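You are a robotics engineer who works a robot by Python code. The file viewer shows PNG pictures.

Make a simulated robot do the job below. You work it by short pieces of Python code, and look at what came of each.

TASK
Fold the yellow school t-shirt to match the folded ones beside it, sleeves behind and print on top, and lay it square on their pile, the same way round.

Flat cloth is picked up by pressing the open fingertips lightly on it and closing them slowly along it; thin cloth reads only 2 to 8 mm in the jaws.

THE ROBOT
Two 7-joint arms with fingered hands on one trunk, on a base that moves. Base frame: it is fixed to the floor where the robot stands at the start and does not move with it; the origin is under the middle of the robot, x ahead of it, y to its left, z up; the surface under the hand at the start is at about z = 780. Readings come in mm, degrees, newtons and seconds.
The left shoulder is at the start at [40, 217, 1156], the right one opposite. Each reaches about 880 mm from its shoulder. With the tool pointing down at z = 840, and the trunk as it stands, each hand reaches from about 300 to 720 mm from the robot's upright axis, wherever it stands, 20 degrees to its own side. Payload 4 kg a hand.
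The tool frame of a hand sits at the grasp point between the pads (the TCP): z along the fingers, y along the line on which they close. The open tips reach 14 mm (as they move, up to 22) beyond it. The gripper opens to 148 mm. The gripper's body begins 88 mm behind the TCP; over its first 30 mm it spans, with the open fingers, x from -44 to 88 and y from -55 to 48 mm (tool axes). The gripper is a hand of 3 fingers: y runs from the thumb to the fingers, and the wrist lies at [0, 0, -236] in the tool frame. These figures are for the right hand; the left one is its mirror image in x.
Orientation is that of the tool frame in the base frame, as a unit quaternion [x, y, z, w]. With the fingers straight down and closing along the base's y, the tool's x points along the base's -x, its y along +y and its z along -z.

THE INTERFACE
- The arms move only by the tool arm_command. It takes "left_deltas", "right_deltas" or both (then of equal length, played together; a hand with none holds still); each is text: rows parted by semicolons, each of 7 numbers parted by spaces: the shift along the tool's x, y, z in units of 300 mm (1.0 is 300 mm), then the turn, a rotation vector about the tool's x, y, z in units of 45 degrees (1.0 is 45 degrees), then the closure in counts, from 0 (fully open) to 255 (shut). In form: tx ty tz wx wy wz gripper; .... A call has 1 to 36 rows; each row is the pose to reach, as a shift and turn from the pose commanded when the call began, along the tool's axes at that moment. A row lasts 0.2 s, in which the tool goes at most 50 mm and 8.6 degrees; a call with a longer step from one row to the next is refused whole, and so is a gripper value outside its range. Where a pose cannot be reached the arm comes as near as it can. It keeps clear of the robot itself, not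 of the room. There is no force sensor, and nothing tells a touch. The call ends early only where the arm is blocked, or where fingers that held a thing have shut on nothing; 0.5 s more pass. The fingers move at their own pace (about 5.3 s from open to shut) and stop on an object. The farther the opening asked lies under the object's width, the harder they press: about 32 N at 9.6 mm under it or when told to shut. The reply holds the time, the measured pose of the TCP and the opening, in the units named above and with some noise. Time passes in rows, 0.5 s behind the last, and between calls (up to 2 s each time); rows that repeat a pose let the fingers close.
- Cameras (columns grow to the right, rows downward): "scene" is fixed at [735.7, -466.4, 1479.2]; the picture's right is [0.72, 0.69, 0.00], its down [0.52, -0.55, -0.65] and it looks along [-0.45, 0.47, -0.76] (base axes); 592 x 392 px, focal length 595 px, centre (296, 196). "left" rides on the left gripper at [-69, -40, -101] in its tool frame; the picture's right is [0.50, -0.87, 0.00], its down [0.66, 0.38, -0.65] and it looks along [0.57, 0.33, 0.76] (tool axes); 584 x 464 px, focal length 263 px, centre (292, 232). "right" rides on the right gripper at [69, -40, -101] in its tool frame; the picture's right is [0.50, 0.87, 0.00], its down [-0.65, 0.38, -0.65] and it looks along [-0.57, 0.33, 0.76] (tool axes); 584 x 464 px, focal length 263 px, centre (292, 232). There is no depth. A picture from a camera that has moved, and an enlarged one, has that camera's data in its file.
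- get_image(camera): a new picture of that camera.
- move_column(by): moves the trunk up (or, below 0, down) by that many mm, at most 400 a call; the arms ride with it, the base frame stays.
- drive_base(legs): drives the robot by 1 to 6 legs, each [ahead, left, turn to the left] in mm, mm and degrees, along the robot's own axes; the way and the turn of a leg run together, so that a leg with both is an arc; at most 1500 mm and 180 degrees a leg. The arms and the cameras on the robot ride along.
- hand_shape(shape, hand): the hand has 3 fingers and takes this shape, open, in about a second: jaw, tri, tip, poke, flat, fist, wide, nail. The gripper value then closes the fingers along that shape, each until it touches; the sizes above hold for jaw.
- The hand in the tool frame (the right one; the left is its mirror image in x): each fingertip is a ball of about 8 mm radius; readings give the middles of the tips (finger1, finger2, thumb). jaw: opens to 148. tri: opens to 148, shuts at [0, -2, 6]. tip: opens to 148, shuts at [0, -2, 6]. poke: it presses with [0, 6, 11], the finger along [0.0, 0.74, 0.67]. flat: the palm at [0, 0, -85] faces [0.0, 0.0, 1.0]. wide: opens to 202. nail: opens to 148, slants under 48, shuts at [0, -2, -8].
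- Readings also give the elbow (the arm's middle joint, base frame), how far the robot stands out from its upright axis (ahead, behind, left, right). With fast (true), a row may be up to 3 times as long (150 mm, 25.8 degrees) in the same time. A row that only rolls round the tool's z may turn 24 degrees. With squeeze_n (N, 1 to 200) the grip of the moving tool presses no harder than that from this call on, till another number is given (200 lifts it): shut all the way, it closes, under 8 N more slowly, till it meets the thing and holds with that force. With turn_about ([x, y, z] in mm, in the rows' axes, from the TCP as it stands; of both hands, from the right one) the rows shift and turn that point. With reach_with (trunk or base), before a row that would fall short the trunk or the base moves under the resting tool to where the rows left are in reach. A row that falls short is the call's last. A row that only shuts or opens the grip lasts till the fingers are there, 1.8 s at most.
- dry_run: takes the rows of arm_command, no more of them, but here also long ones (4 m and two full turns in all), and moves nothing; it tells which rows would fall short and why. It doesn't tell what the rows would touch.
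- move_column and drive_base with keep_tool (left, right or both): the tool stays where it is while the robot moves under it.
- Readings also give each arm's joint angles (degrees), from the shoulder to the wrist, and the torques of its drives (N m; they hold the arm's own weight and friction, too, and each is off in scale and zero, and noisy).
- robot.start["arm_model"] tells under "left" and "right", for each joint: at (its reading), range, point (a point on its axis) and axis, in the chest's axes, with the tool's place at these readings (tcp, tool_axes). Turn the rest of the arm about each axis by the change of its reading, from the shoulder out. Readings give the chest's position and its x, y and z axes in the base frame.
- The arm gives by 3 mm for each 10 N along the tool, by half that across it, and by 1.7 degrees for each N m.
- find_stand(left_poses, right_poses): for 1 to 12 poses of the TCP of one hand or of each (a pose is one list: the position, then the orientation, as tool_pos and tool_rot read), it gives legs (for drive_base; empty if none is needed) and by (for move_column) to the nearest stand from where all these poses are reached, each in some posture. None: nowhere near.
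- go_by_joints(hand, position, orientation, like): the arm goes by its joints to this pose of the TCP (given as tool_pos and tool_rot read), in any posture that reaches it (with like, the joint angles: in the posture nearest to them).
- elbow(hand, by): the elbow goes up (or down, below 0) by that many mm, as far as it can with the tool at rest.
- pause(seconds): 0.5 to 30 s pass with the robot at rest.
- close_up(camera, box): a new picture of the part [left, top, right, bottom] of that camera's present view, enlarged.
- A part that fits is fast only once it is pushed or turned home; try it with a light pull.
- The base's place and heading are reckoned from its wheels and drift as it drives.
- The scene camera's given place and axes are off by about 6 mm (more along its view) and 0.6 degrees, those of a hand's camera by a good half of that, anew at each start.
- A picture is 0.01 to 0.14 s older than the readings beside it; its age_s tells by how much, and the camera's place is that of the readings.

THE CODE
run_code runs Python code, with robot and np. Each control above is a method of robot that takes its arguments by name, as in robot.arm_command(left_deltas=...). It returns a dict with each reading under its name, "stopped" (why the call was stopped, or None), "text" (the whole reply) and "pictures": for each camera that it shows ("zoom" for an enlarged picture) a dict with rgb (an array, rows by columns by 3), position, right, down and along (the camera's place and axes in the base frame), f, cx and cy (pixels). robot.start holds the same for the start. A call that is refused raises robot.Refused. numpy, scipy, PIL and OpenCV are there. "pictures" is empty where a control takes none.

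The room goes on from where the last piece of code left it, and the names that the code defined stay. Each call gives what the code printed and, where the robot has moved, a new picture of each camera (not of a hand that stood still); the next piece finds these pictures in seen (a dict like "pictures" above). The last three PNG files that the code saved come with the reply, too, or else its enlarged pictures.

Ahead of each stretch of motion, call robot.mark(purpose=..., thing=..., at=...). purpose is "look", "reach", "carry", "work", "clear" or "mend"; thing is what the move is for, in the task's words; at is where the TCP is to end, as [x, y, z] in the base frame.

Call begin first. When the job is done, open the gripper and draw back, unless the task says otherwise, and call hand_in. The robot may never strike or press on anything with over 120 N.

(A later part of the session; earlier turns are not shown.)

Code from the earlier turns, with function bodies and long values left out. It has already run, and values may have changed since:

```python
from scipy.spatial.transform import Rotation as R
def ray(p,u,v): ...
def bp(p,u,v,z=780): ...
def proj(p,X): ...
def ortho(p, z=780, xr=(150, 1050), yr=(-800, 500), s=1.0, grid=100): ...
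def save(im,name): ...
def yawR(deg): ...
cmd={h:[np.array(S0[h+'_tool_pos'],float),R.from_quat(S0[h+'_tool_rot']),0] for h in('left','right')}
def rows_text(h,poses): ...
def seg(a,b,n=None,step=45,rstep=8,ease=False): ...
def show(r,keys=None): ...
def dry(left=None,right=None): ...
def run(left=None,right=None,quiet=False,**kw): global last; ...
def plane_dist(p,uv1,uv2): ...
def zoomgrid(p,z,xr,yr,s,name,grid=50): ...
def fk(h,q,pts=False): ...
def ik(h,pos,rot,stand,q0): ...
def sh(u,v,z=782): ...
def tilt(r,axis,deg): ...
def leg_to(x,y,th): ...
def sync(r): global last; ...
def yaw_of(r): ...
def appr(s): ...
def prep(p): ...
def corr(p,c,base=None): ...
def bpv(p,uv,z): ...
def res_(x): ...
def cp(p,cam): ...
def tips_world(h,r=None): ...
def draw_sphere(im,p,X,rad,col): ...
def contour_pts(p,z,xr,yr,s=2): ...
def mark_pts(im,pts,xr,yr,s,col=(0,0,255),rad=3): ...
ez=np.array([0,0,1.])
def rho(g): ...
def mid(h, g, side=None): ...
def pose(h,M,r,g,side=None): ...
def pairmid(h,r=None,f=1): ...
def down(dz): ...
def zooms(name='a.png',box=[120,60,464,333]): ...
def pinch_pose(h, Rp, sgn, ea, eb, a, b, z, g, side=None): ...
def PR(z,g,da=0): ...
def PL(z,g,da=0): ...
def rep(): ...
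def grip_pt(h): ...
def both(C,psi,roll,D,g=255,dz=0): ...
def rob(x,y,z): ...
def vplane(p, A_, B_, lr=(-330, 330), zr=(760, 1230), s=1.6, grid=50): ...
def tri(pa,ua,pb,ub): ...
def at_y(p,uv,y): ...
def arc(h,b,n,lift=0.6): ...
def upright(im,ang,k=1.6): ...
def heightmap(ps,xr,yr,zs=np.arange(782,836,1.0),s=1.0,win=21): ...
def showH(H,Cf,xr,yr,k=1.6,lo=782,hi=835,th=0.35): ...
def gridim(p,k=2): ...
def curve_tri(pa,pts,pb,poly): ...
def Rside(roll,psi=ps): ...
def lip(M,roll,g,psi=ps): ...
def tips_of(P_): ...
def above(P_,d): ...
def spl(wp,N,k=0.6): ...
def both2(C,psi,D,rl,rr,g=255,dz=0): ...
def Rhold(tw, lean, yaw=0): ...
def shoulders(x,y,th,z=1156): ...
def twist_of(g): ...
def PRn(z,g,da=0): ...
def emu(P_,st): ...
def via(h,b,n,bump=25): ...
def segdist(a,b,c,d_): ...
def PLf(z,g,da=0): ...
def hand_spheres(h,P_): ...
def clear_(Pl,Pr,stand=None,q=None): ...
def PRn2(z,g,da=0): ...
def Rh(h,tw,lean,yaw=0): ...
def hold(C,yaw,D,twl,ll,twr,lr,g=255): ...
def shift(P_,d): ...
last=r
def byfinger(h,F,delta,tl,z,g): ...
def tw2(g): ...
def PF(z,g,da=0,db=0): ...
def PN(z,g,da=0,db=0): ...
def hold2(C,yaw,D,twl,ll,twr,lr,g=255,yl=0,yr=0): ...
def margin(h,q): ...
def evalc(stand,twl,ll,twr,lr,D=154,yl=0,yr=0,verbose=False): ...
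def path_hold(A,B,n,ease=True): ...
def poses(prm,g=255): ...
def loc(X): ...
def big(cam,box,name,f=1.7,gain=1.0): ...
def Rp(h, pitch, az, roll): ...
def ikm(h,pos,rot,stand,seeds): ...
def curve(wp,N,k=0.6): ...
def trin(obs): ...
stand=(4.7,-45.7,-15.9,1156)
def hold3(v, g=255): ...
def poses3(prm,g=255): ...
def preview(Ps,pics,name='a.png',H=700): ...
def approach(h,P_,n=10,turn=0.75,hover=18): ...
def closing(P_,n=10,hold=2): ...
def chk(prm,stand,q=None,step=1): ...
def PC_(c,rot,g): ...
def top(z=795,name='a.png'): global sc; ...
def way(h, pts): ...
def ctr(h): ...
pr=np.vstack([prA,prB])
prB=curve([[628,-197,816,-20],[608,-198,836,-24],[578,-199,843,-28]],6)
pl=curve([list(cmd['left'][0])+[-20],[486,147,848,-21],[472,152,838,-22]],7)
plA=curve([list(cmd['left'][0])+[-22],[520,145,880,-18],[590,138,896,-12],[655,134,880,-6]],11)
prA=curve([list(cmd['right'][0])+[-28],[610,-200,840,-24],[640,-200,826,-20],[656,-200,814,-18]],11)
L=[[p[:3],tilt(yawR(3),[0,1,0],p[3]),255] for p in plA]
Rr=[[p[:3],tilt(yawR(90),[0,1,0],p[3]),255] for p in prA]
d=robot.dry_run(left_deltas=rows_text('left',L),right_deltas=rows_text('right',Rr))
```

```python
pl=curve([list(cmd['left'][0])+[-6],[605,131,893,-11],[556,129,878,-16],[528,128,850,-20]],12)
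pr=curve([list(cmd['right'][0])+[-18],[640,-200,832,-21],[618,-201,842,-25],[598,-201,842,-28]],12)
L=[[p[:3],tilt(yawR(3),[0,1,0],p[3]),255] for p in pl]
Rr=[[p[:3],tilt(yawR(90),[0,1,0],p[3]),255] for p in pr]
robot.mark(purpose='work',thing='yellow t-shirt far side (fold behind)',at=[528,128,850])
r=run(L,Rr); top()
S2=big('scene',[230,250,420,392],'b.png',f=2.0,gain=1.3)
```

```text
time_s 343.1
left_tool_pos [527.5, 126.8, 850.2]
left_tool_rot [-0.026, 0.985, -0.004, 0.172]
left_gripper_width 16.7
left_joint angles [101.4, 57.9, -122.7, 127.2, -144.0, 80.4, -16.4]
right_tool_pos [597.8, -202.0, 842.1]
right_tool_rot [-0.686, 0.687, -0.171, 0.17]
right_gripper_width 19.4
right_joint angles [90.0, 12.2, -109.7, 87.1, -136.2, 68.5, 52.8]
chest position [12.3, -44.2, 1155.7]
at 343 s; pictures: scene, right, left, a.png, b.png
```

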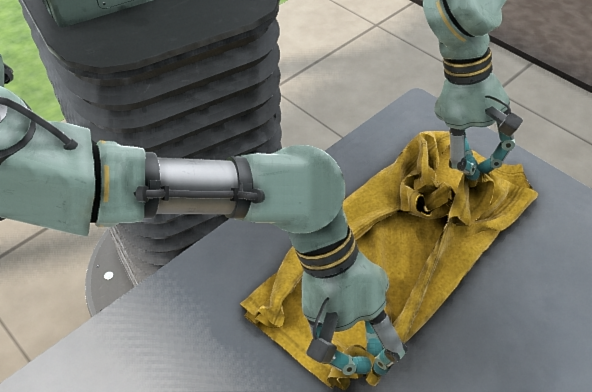

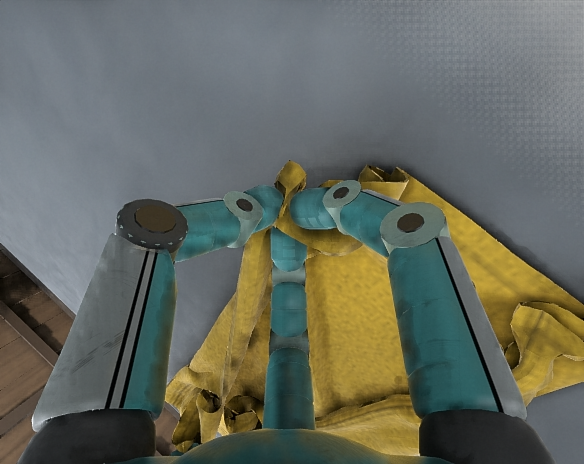

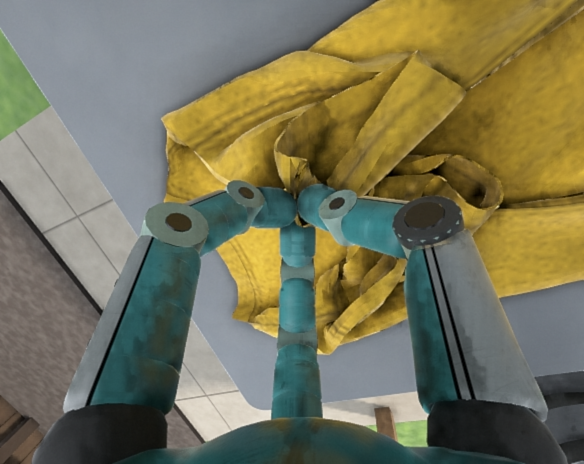

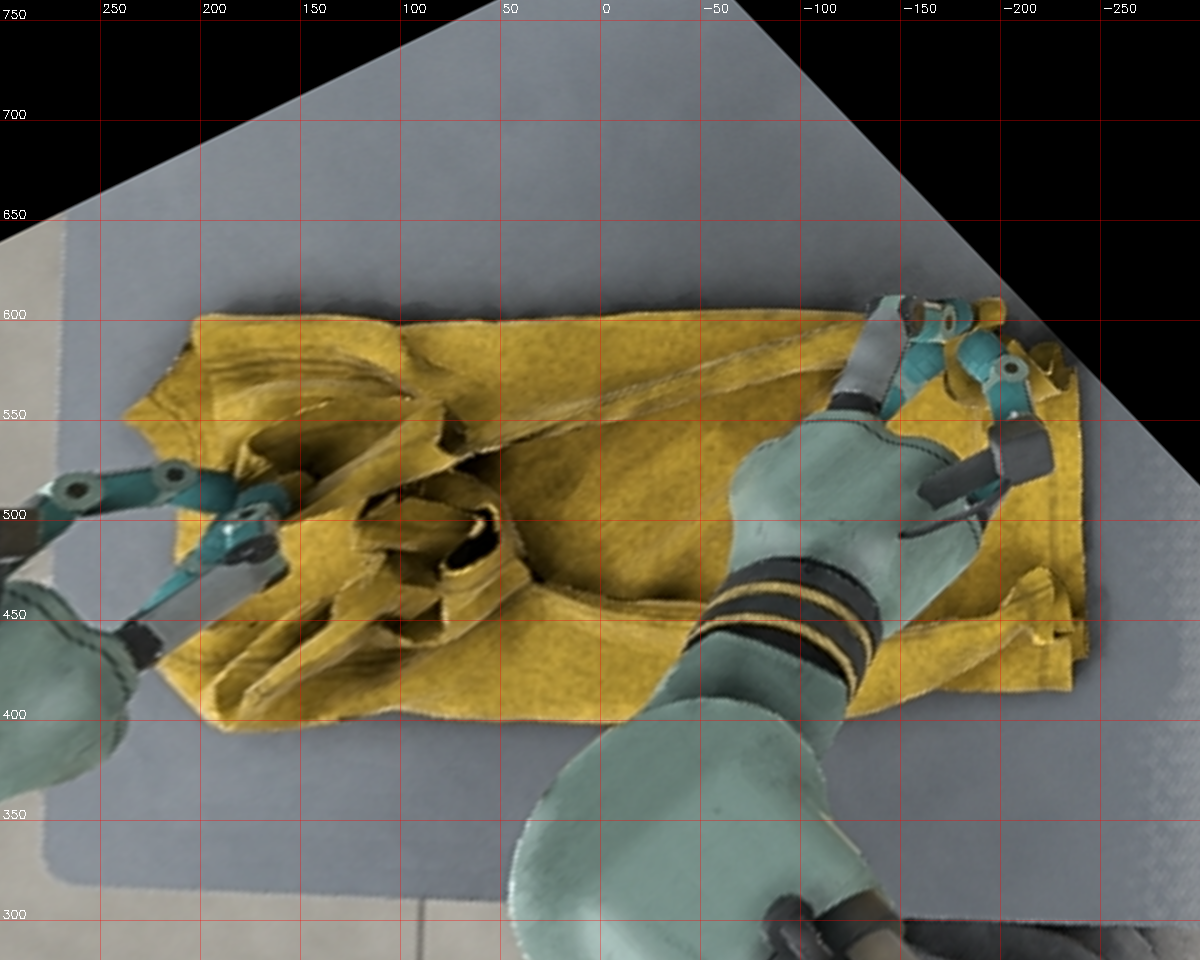

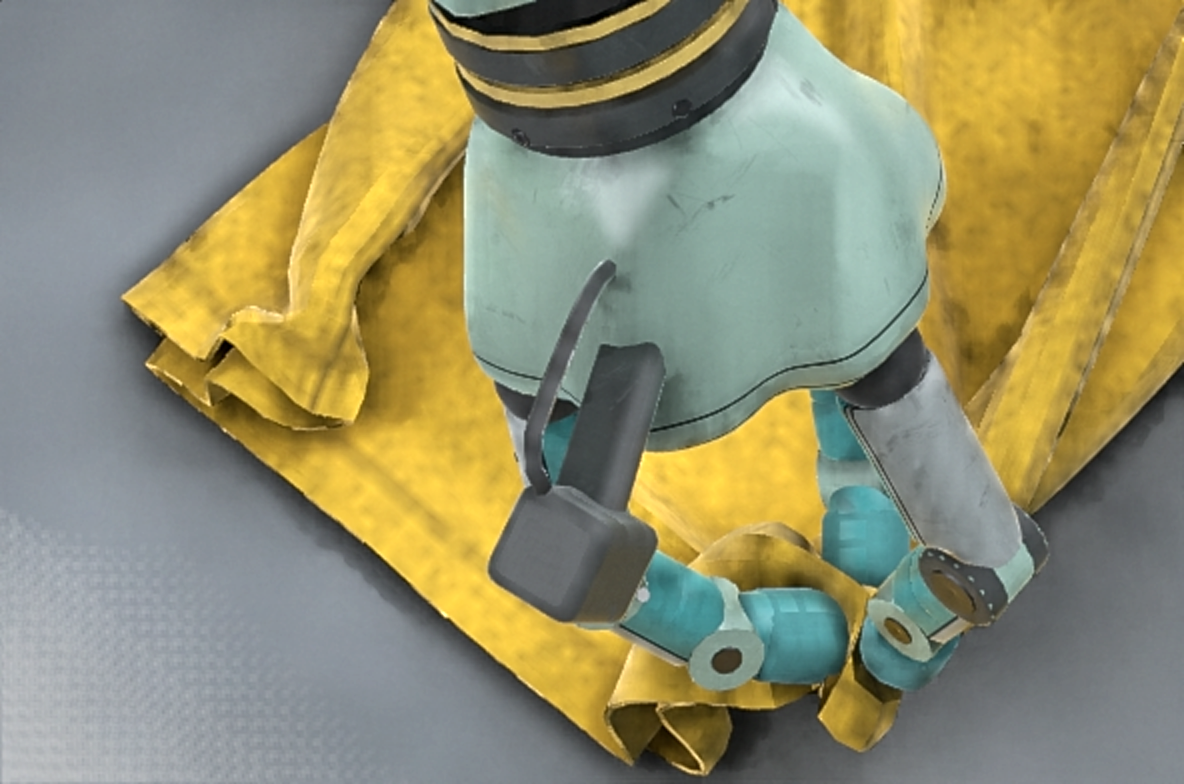

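```python
L=seg(cmd['left'],[np.array([514,129,840.]),cmd['left'][1],255],n=5,ease=True)
p0,r0,_=cmd['right']
Rr=[[p0+np.array([dx,0,dz]),r0,g] for dx,dz,g in((3,1,240),(6,2,222),(8,3,205),(8,4,192),(8,5,184))]
robot.mark(purpose='work',thing='yellow t-shirt far side (settle the flap)',at=[514,129,840])
r=run(L,Rr); top()
S2=big('scene',[230,250,420,392],'b.png',f=2.0,gain=1.3)
```

```text
time_s 344.7
left_tool_pos [513.9, 128.0, 840.1]
left_tool_rot [-0.026, 0.985, -0.004, 0.172]
left_gripper_width 16.7
left_joint angles [99.7, 58.3, -123.2, 129.5, -147.2, 81.1, -13.9]
right_tool_pos [605.5, -202.0, 846.6]
right_tool_rot [-0.686, 0.687, -0.171, 0.17]
right_gripper_width 41.8
right_joint angles [90.2, 11.6, -109.2, 85.2, -134.8, 68.2, 51.0]
chest position [12.3, -44.2, 1155.7]
at 346 s; pictures: scene, right, left, a.png, b.png
```

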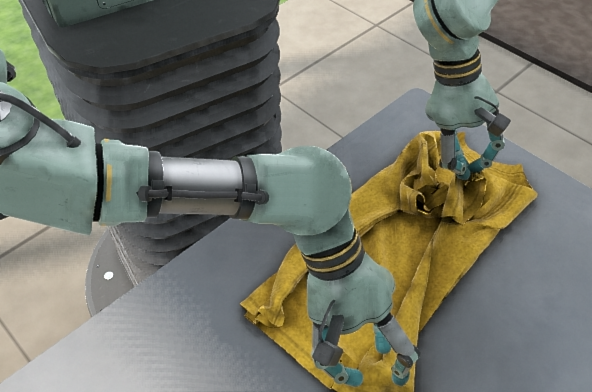

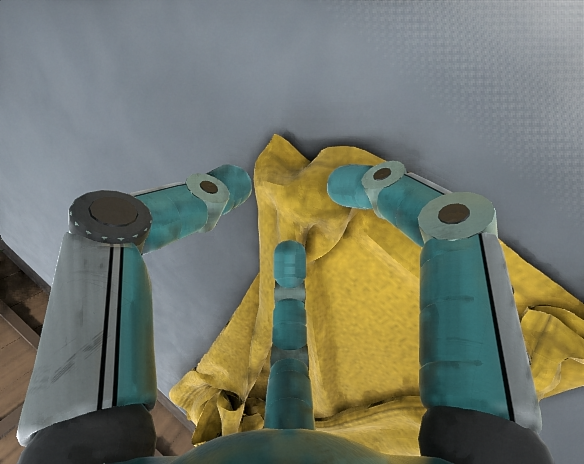

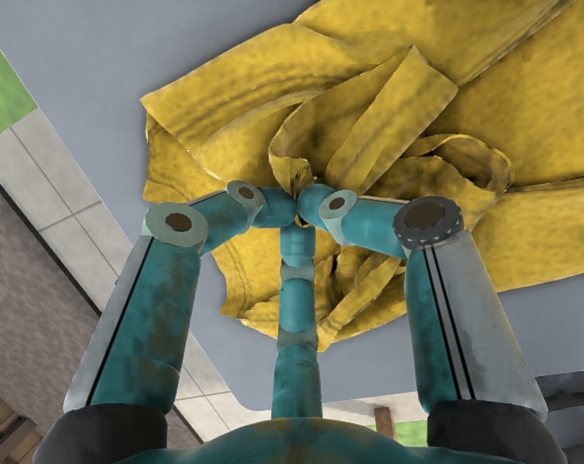

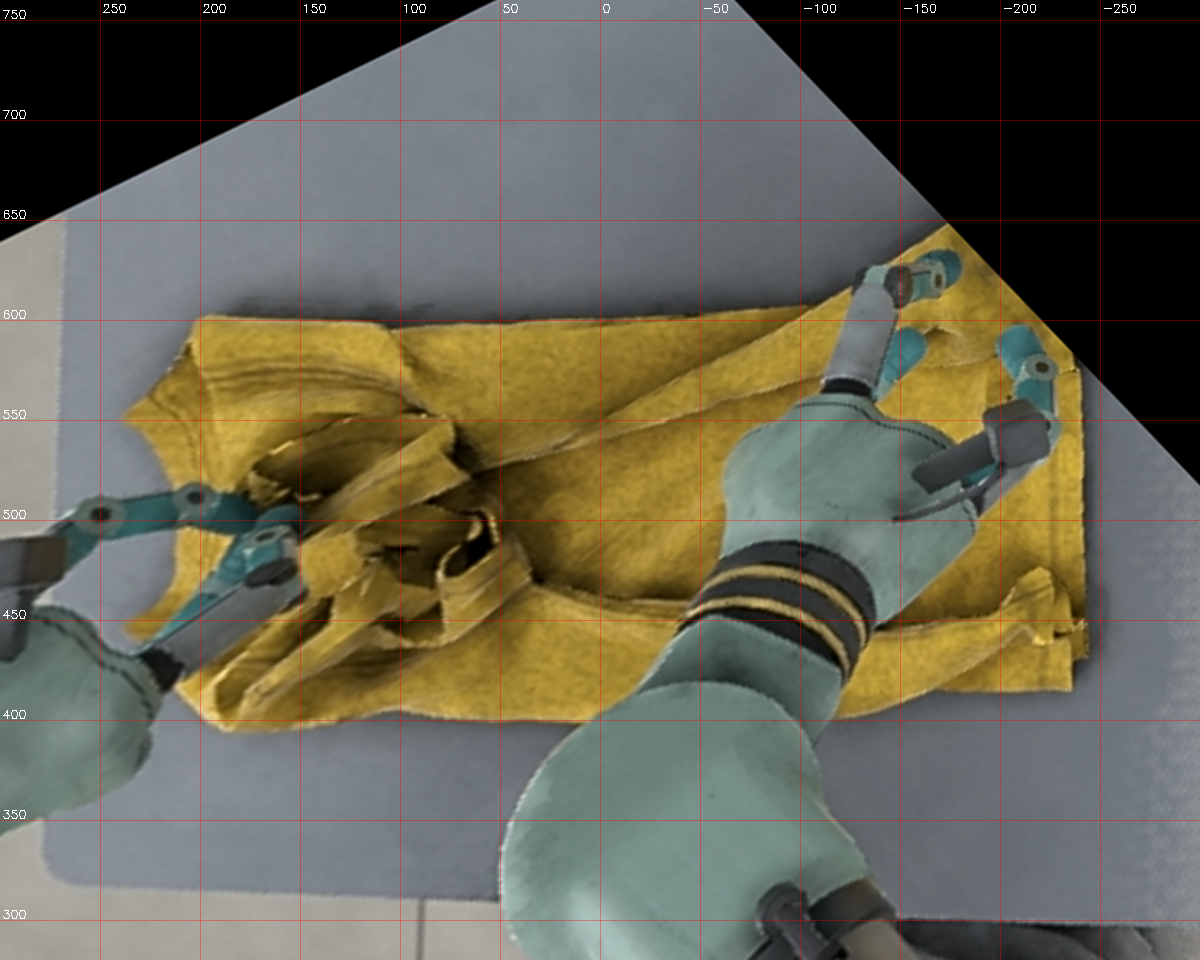

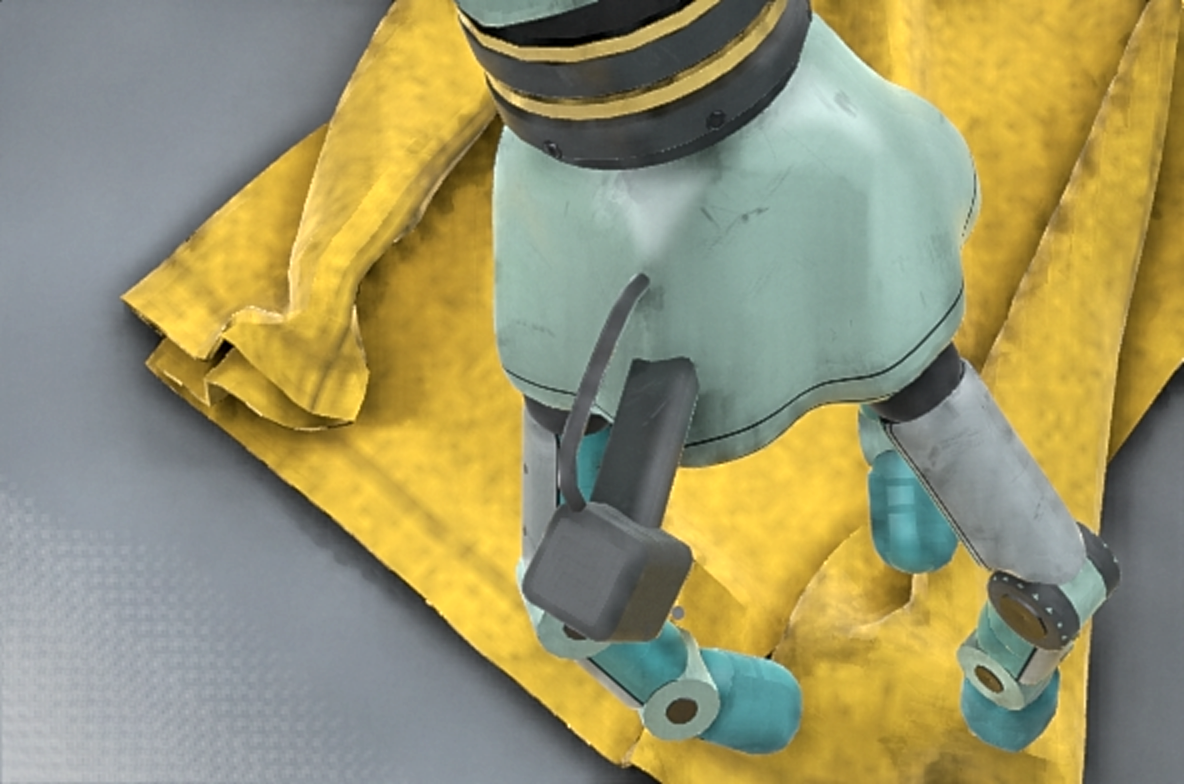

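```python
R2=big('right',[205,115,425,330],'a.png',f=2.2,gain=1.2)
rp=cp(robot.get_image(camera='right')['pictures']['right'],'right')
save(np.hstack([ortho(rp,z,(540,700),(-270,-60),3.2,25) for z in(787,800)]),'b.png')
print(rp['position'])
```

```text
[ 592.12 -268.46  952.84]
at 349 s; pictures: a.png, b.png
```

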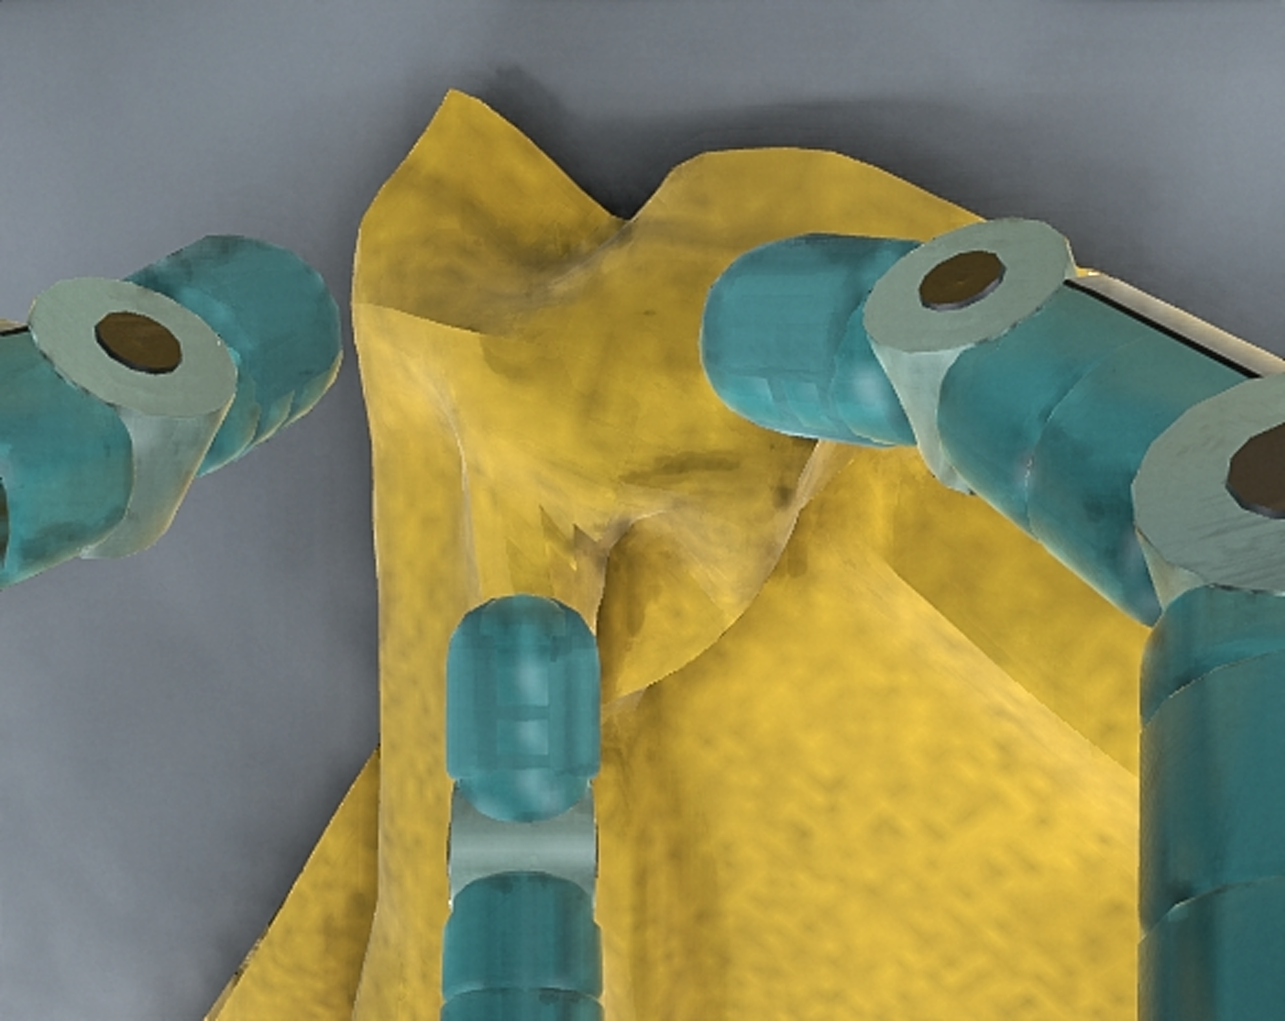

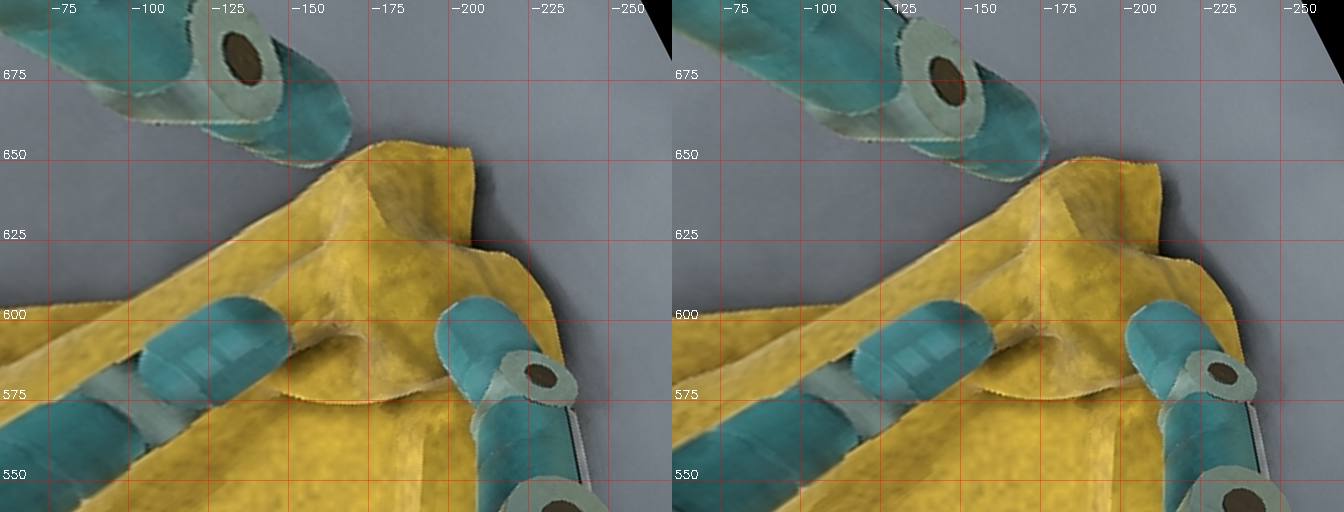

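```python
rr_=tilt(yawR(78),[0,1,0],-10)
Pr=PC_([640,-202,790.0],rr_,200); print(tips_of(Pr))
Rr=approach('right',Pr,7,0.6)
for i,g in enumerate(np.linspace(200,255,7)[1:]): Rr.append(PC_([640,-202,790.0-1.6*min(1,(i+1)/5)],rr_,g))
Rr+=[Rr[-1]]*2
robot.mark(purpose='mend',thing='yellow t-shirt far hem corner (pinch its tip)',at=[640,-202,795])
r=run(None,Rr,quiet=True); print(last['right_fingertips'],last['right_gripper_width'])
pr=curve([list(cmd['right'][0])+[-10],[640,-210,828,-16],[612,-220,853,-24],[578,-225,846,-31],[556,-226,824,-36]],12)
Rr=[[p[:3],tilt(yawR(78),[0,1,0],p[3]),255] for p in pr]
d=robot.dry_run(right_deltas=rows_text('right',Rr)); print(d['text'])
if 'every row is in reach' in d['text']:
    robot.mark(purpose='mend',thing='yellow t-shirt far hem corner (fold it in)',at=[556,-226,824])
    r=run(None,Rr); top()
    S2=big('scene',[230,250,420,392],'b.png',f=2.0,gain=1.3)
```

```text
[[ 624. -220.  787.]
 [ 633. -179.  789.]
 [ 663. -207.  794.]]
[[6.9, 3.9, 1.6], [-6.9, -1.1, 0.9], [0.3, -6.9, 1.4]] 14.1
every row is in reach
right fingertips at the last pose, as now bent (base frame): [[552.0, -233.0, 819.0], [558.0, -220.0, 824.0], [562.0, -229.0, 826.0]]
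time_s 358.1
left_tool_pos [513.9, 127.8, 840.1]
left_tool_rot [-0.026, 0.985, -0.004, 0.172]
left_gripper_width 16.7
left_joint angles [99.7, 58.3, -123.2, 129.4, -147.1, 81.0, -13.9]
right_tool_pos [555.8, -227.3, 823.2]
right_tool_rot [-0.598, 0.739, -0.195, 0.241]
right_gripper_width 13.3
right_joint angles [86.1, 20.6, -111.6, 103.6, -158.7, 71.7, 79.2]
chest position [12.0, -44.4, 1155.7]
at 359 s; pictures: scene, right, a.png, b.png
```

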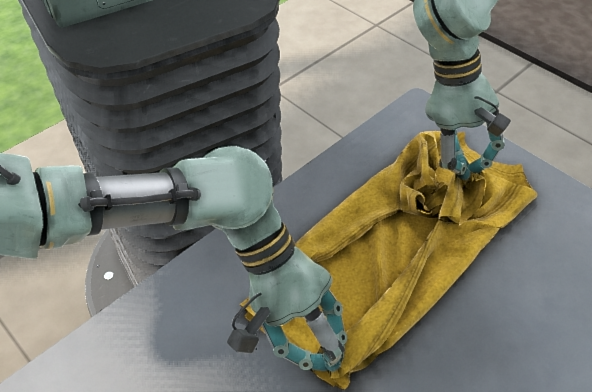

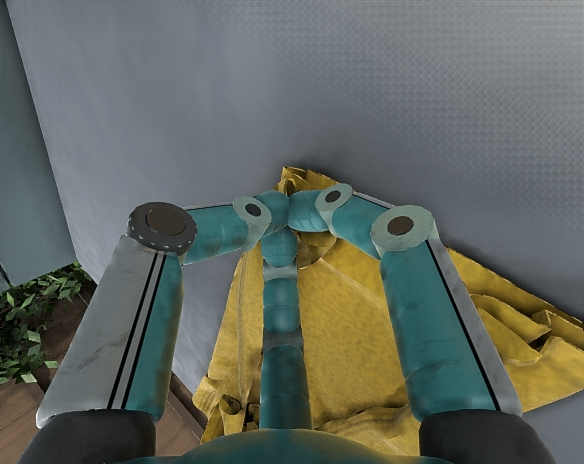

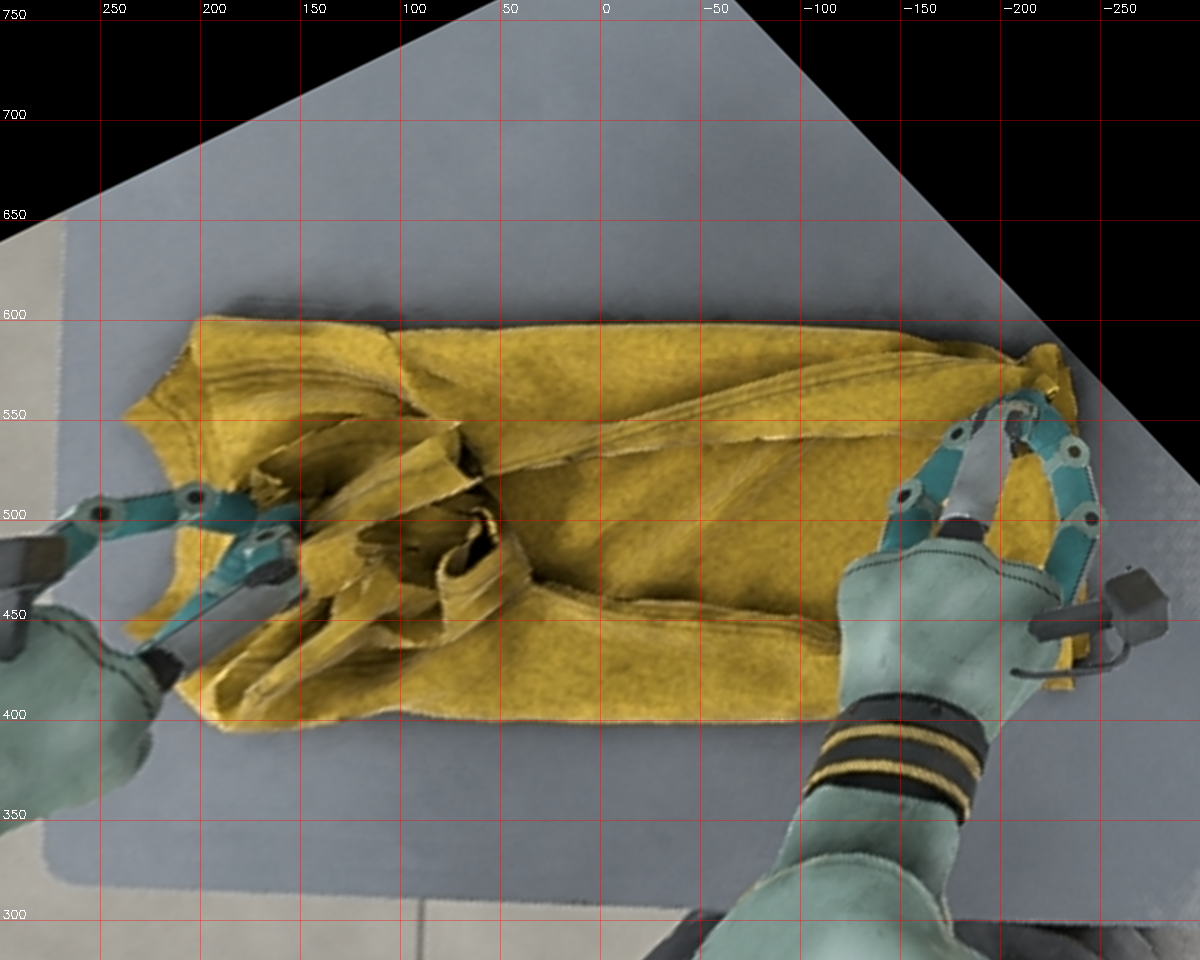

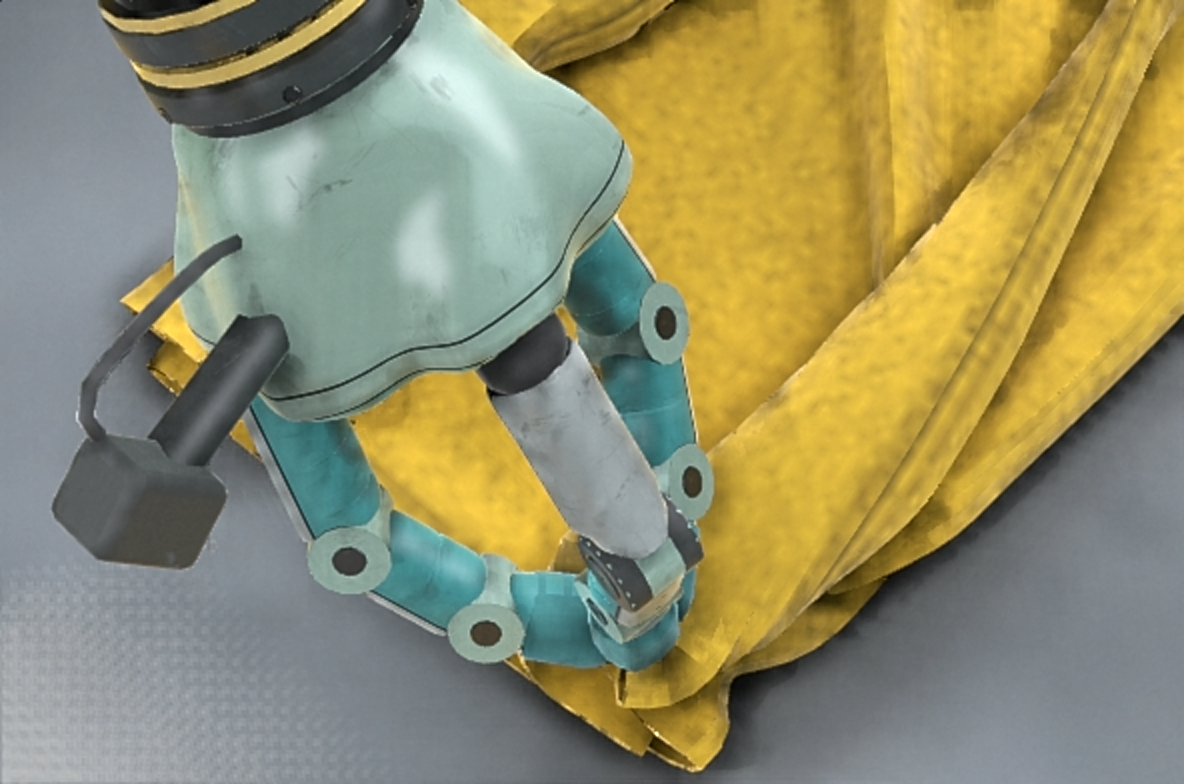

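```python
pr=curve([list(cmd['right'][0])+[-36],[538,-229,826,-31],[520,-231,817,-26]],7)
Rr=[[p[:3],tilt(yawR(78),[0,1,0],p[3]),255] for p in pr]
d=robot.dry_run(right_deltas=rows_text('right',Rr)); print(d['text'])
if 'every row is in reach' in d['text']:
    robot.mark(purpose='work',thing='yellow t-shirt far hem corner (fold it in)',at=[520,-231,817])
    r=run(None,Rr); top()
    S2=big('scene',[230,250,420,392],'b.png',f=2.0,gain=1.3)
```

```text
every row is in reach
right fingertips at the last pose, as now bent (base frame): [[517.0, -236.0, 813.0], [523.0, -225.0, 817.0], [527.0, -233.0, 818.0]]
time_s 361.0
left_tool_pos [513.9, 127.8, 840.1]
left_tool_rot [-0.026, 0.985, -0.004, 0.172]
left_gripper_width 16.7
left_joint angles [99.7, 58.3, -123.2, 129.4, -147.2, 81.0, -13.9]
right_tool_pos [519.5, -232.7, 816.2]
right_tool_rot [-0.611, 0.759, -0.142, 0.174]
right_gripper_width 13.3
right_joint angles [88.7, 21.2, -112.4, 104.9, -145.7, 72.6, 73.6]
chest position [11.9, -44.4, 1155.9]
at 362 s; pictures: scene, right, a.png, b.png
```

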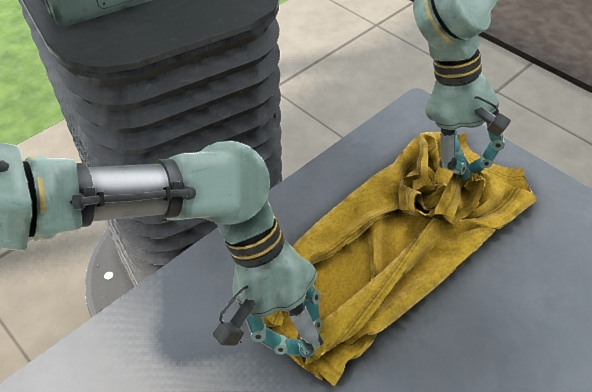

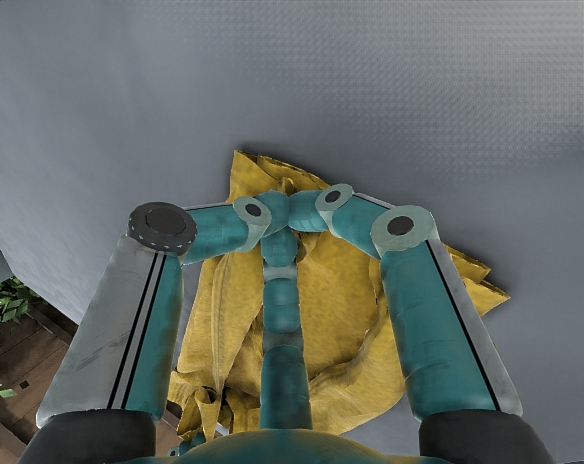

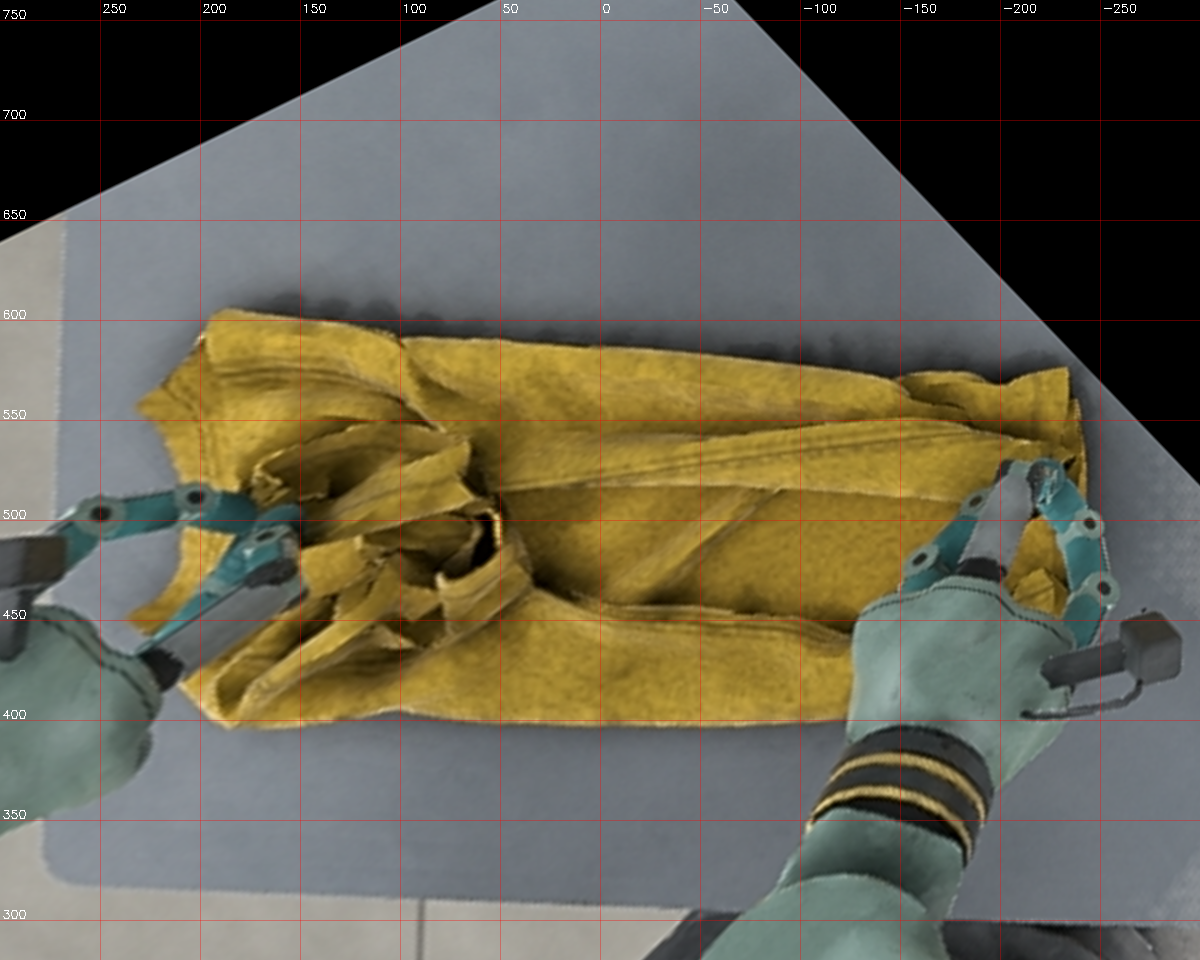

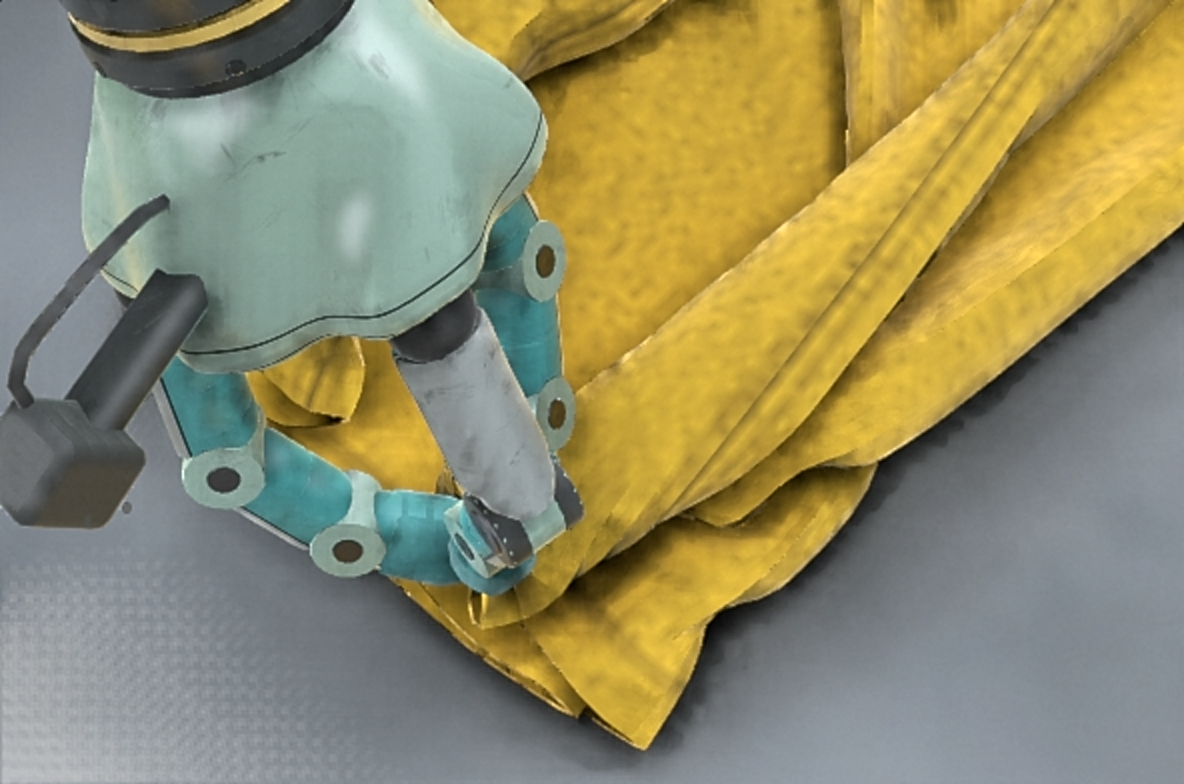

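```python
cl=ctr('left'); cr=ctr('right'); print(cl,cr)
wl=[[*cl,3,-20,0,236],[*cl+[0,0,0],3,-19,0,214],[*cl+[-1,0,2],3,-17,0,200],[*cl+[-2,0,10],3,-15,0,194],[*cl+[-2,-3,28],2,-12,0,192],[*cl+[2,-16,52],1,-9,1,192]]
wr=[[*cr,78,-25,0,236],[*cr+[-1,0,1],78,-22,0,214],[*cr+[-6,0,2],78,-18,0,202],[*cr+[-16,0,5],77,-14,0,198],[*cr+[-30,0,16],73,-10,0,196],[*cr+[-46,2,34],67,-6,0,194]]
L=way('left',wl); Rr=way('right',wr)
tl=PC_([572,-212,880],R.from_euler('x',-5,degrees=True)*yawR(-15),192); tr=PC_([420,-212,880],yawR(15),192)
s=seg(L[-1],tl,n=12,ease=True)
for i,p in enumerate(s): p[0]=p[0]+ez*18*np.sin(np.pi*(i+1)/12)
L+=s; Rr+=seg(Rr[-1],tr,n=8); Rr+=[Rr[-1]]*(len(L)-len(Rr))
print([clear_(a,b) for a,b in zip(L,Rr)])
d=robot.dry_run(left_deltas=rows_text('left',L),right_deltas=rows_text('right',Rr)); print(d['text'])
if 'every row is in reach' in d['text']:
    robot.mark(purpose='reach',thing='yellow t-shirt hem corners',at=[572,-212,886])
    r=run(L,Rr); top()
    L2=big('left',[130,60,470,400],'b.png',f=1.9,gain=1.15); R2=big('right',[130,60,470,400],'c.png',f=1.9,gain=1.2)
```

```text
[516.05 129.   834.36] [ 522.63 -231.    811.61]
[235, 231, 228, 227, 224, 212, 204, 187, 163, 133, 102, 74, 59, 61, 52, 45, 44, 45]
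every row is in reach
left fingertips at the last pose, as now bent (base frame): [[579.0, -212.0, 884.0], [565.0, -209.0, 884.0], [569.0, -223.0, 884.0]]
right fingertips at the last pose, as now bent (base frame): [[414.0, -211.0, 884.0], [428.0, -213.0, 885.0], [421.0, -220.0, 884.0]]
time_s 368.6
left_tool_pos [572.3, -212.8, 886.2]
left_tool_rot [0.128, 0.991, -0.043, 0.007]
left_gripper_width 36.1
left_joint angles [95.6, 5.7, -108.1, 65.1, -100.8, 85.1, -56.8]
right_tool_pos [419.7, -213.1, 885.2]
right_tool_rot [-0.131, 0.991, 0.001, 0.001]
right_gripper_width 35.0
right_joint angles [93.3, 21.2, -100.4, 108.0, -119.3, 96.1, 116.6]
chest position [12.5, -46.2, 1155.2]
at 369 s; pictures: scene, right, left, a.png, b.png, c.png
```

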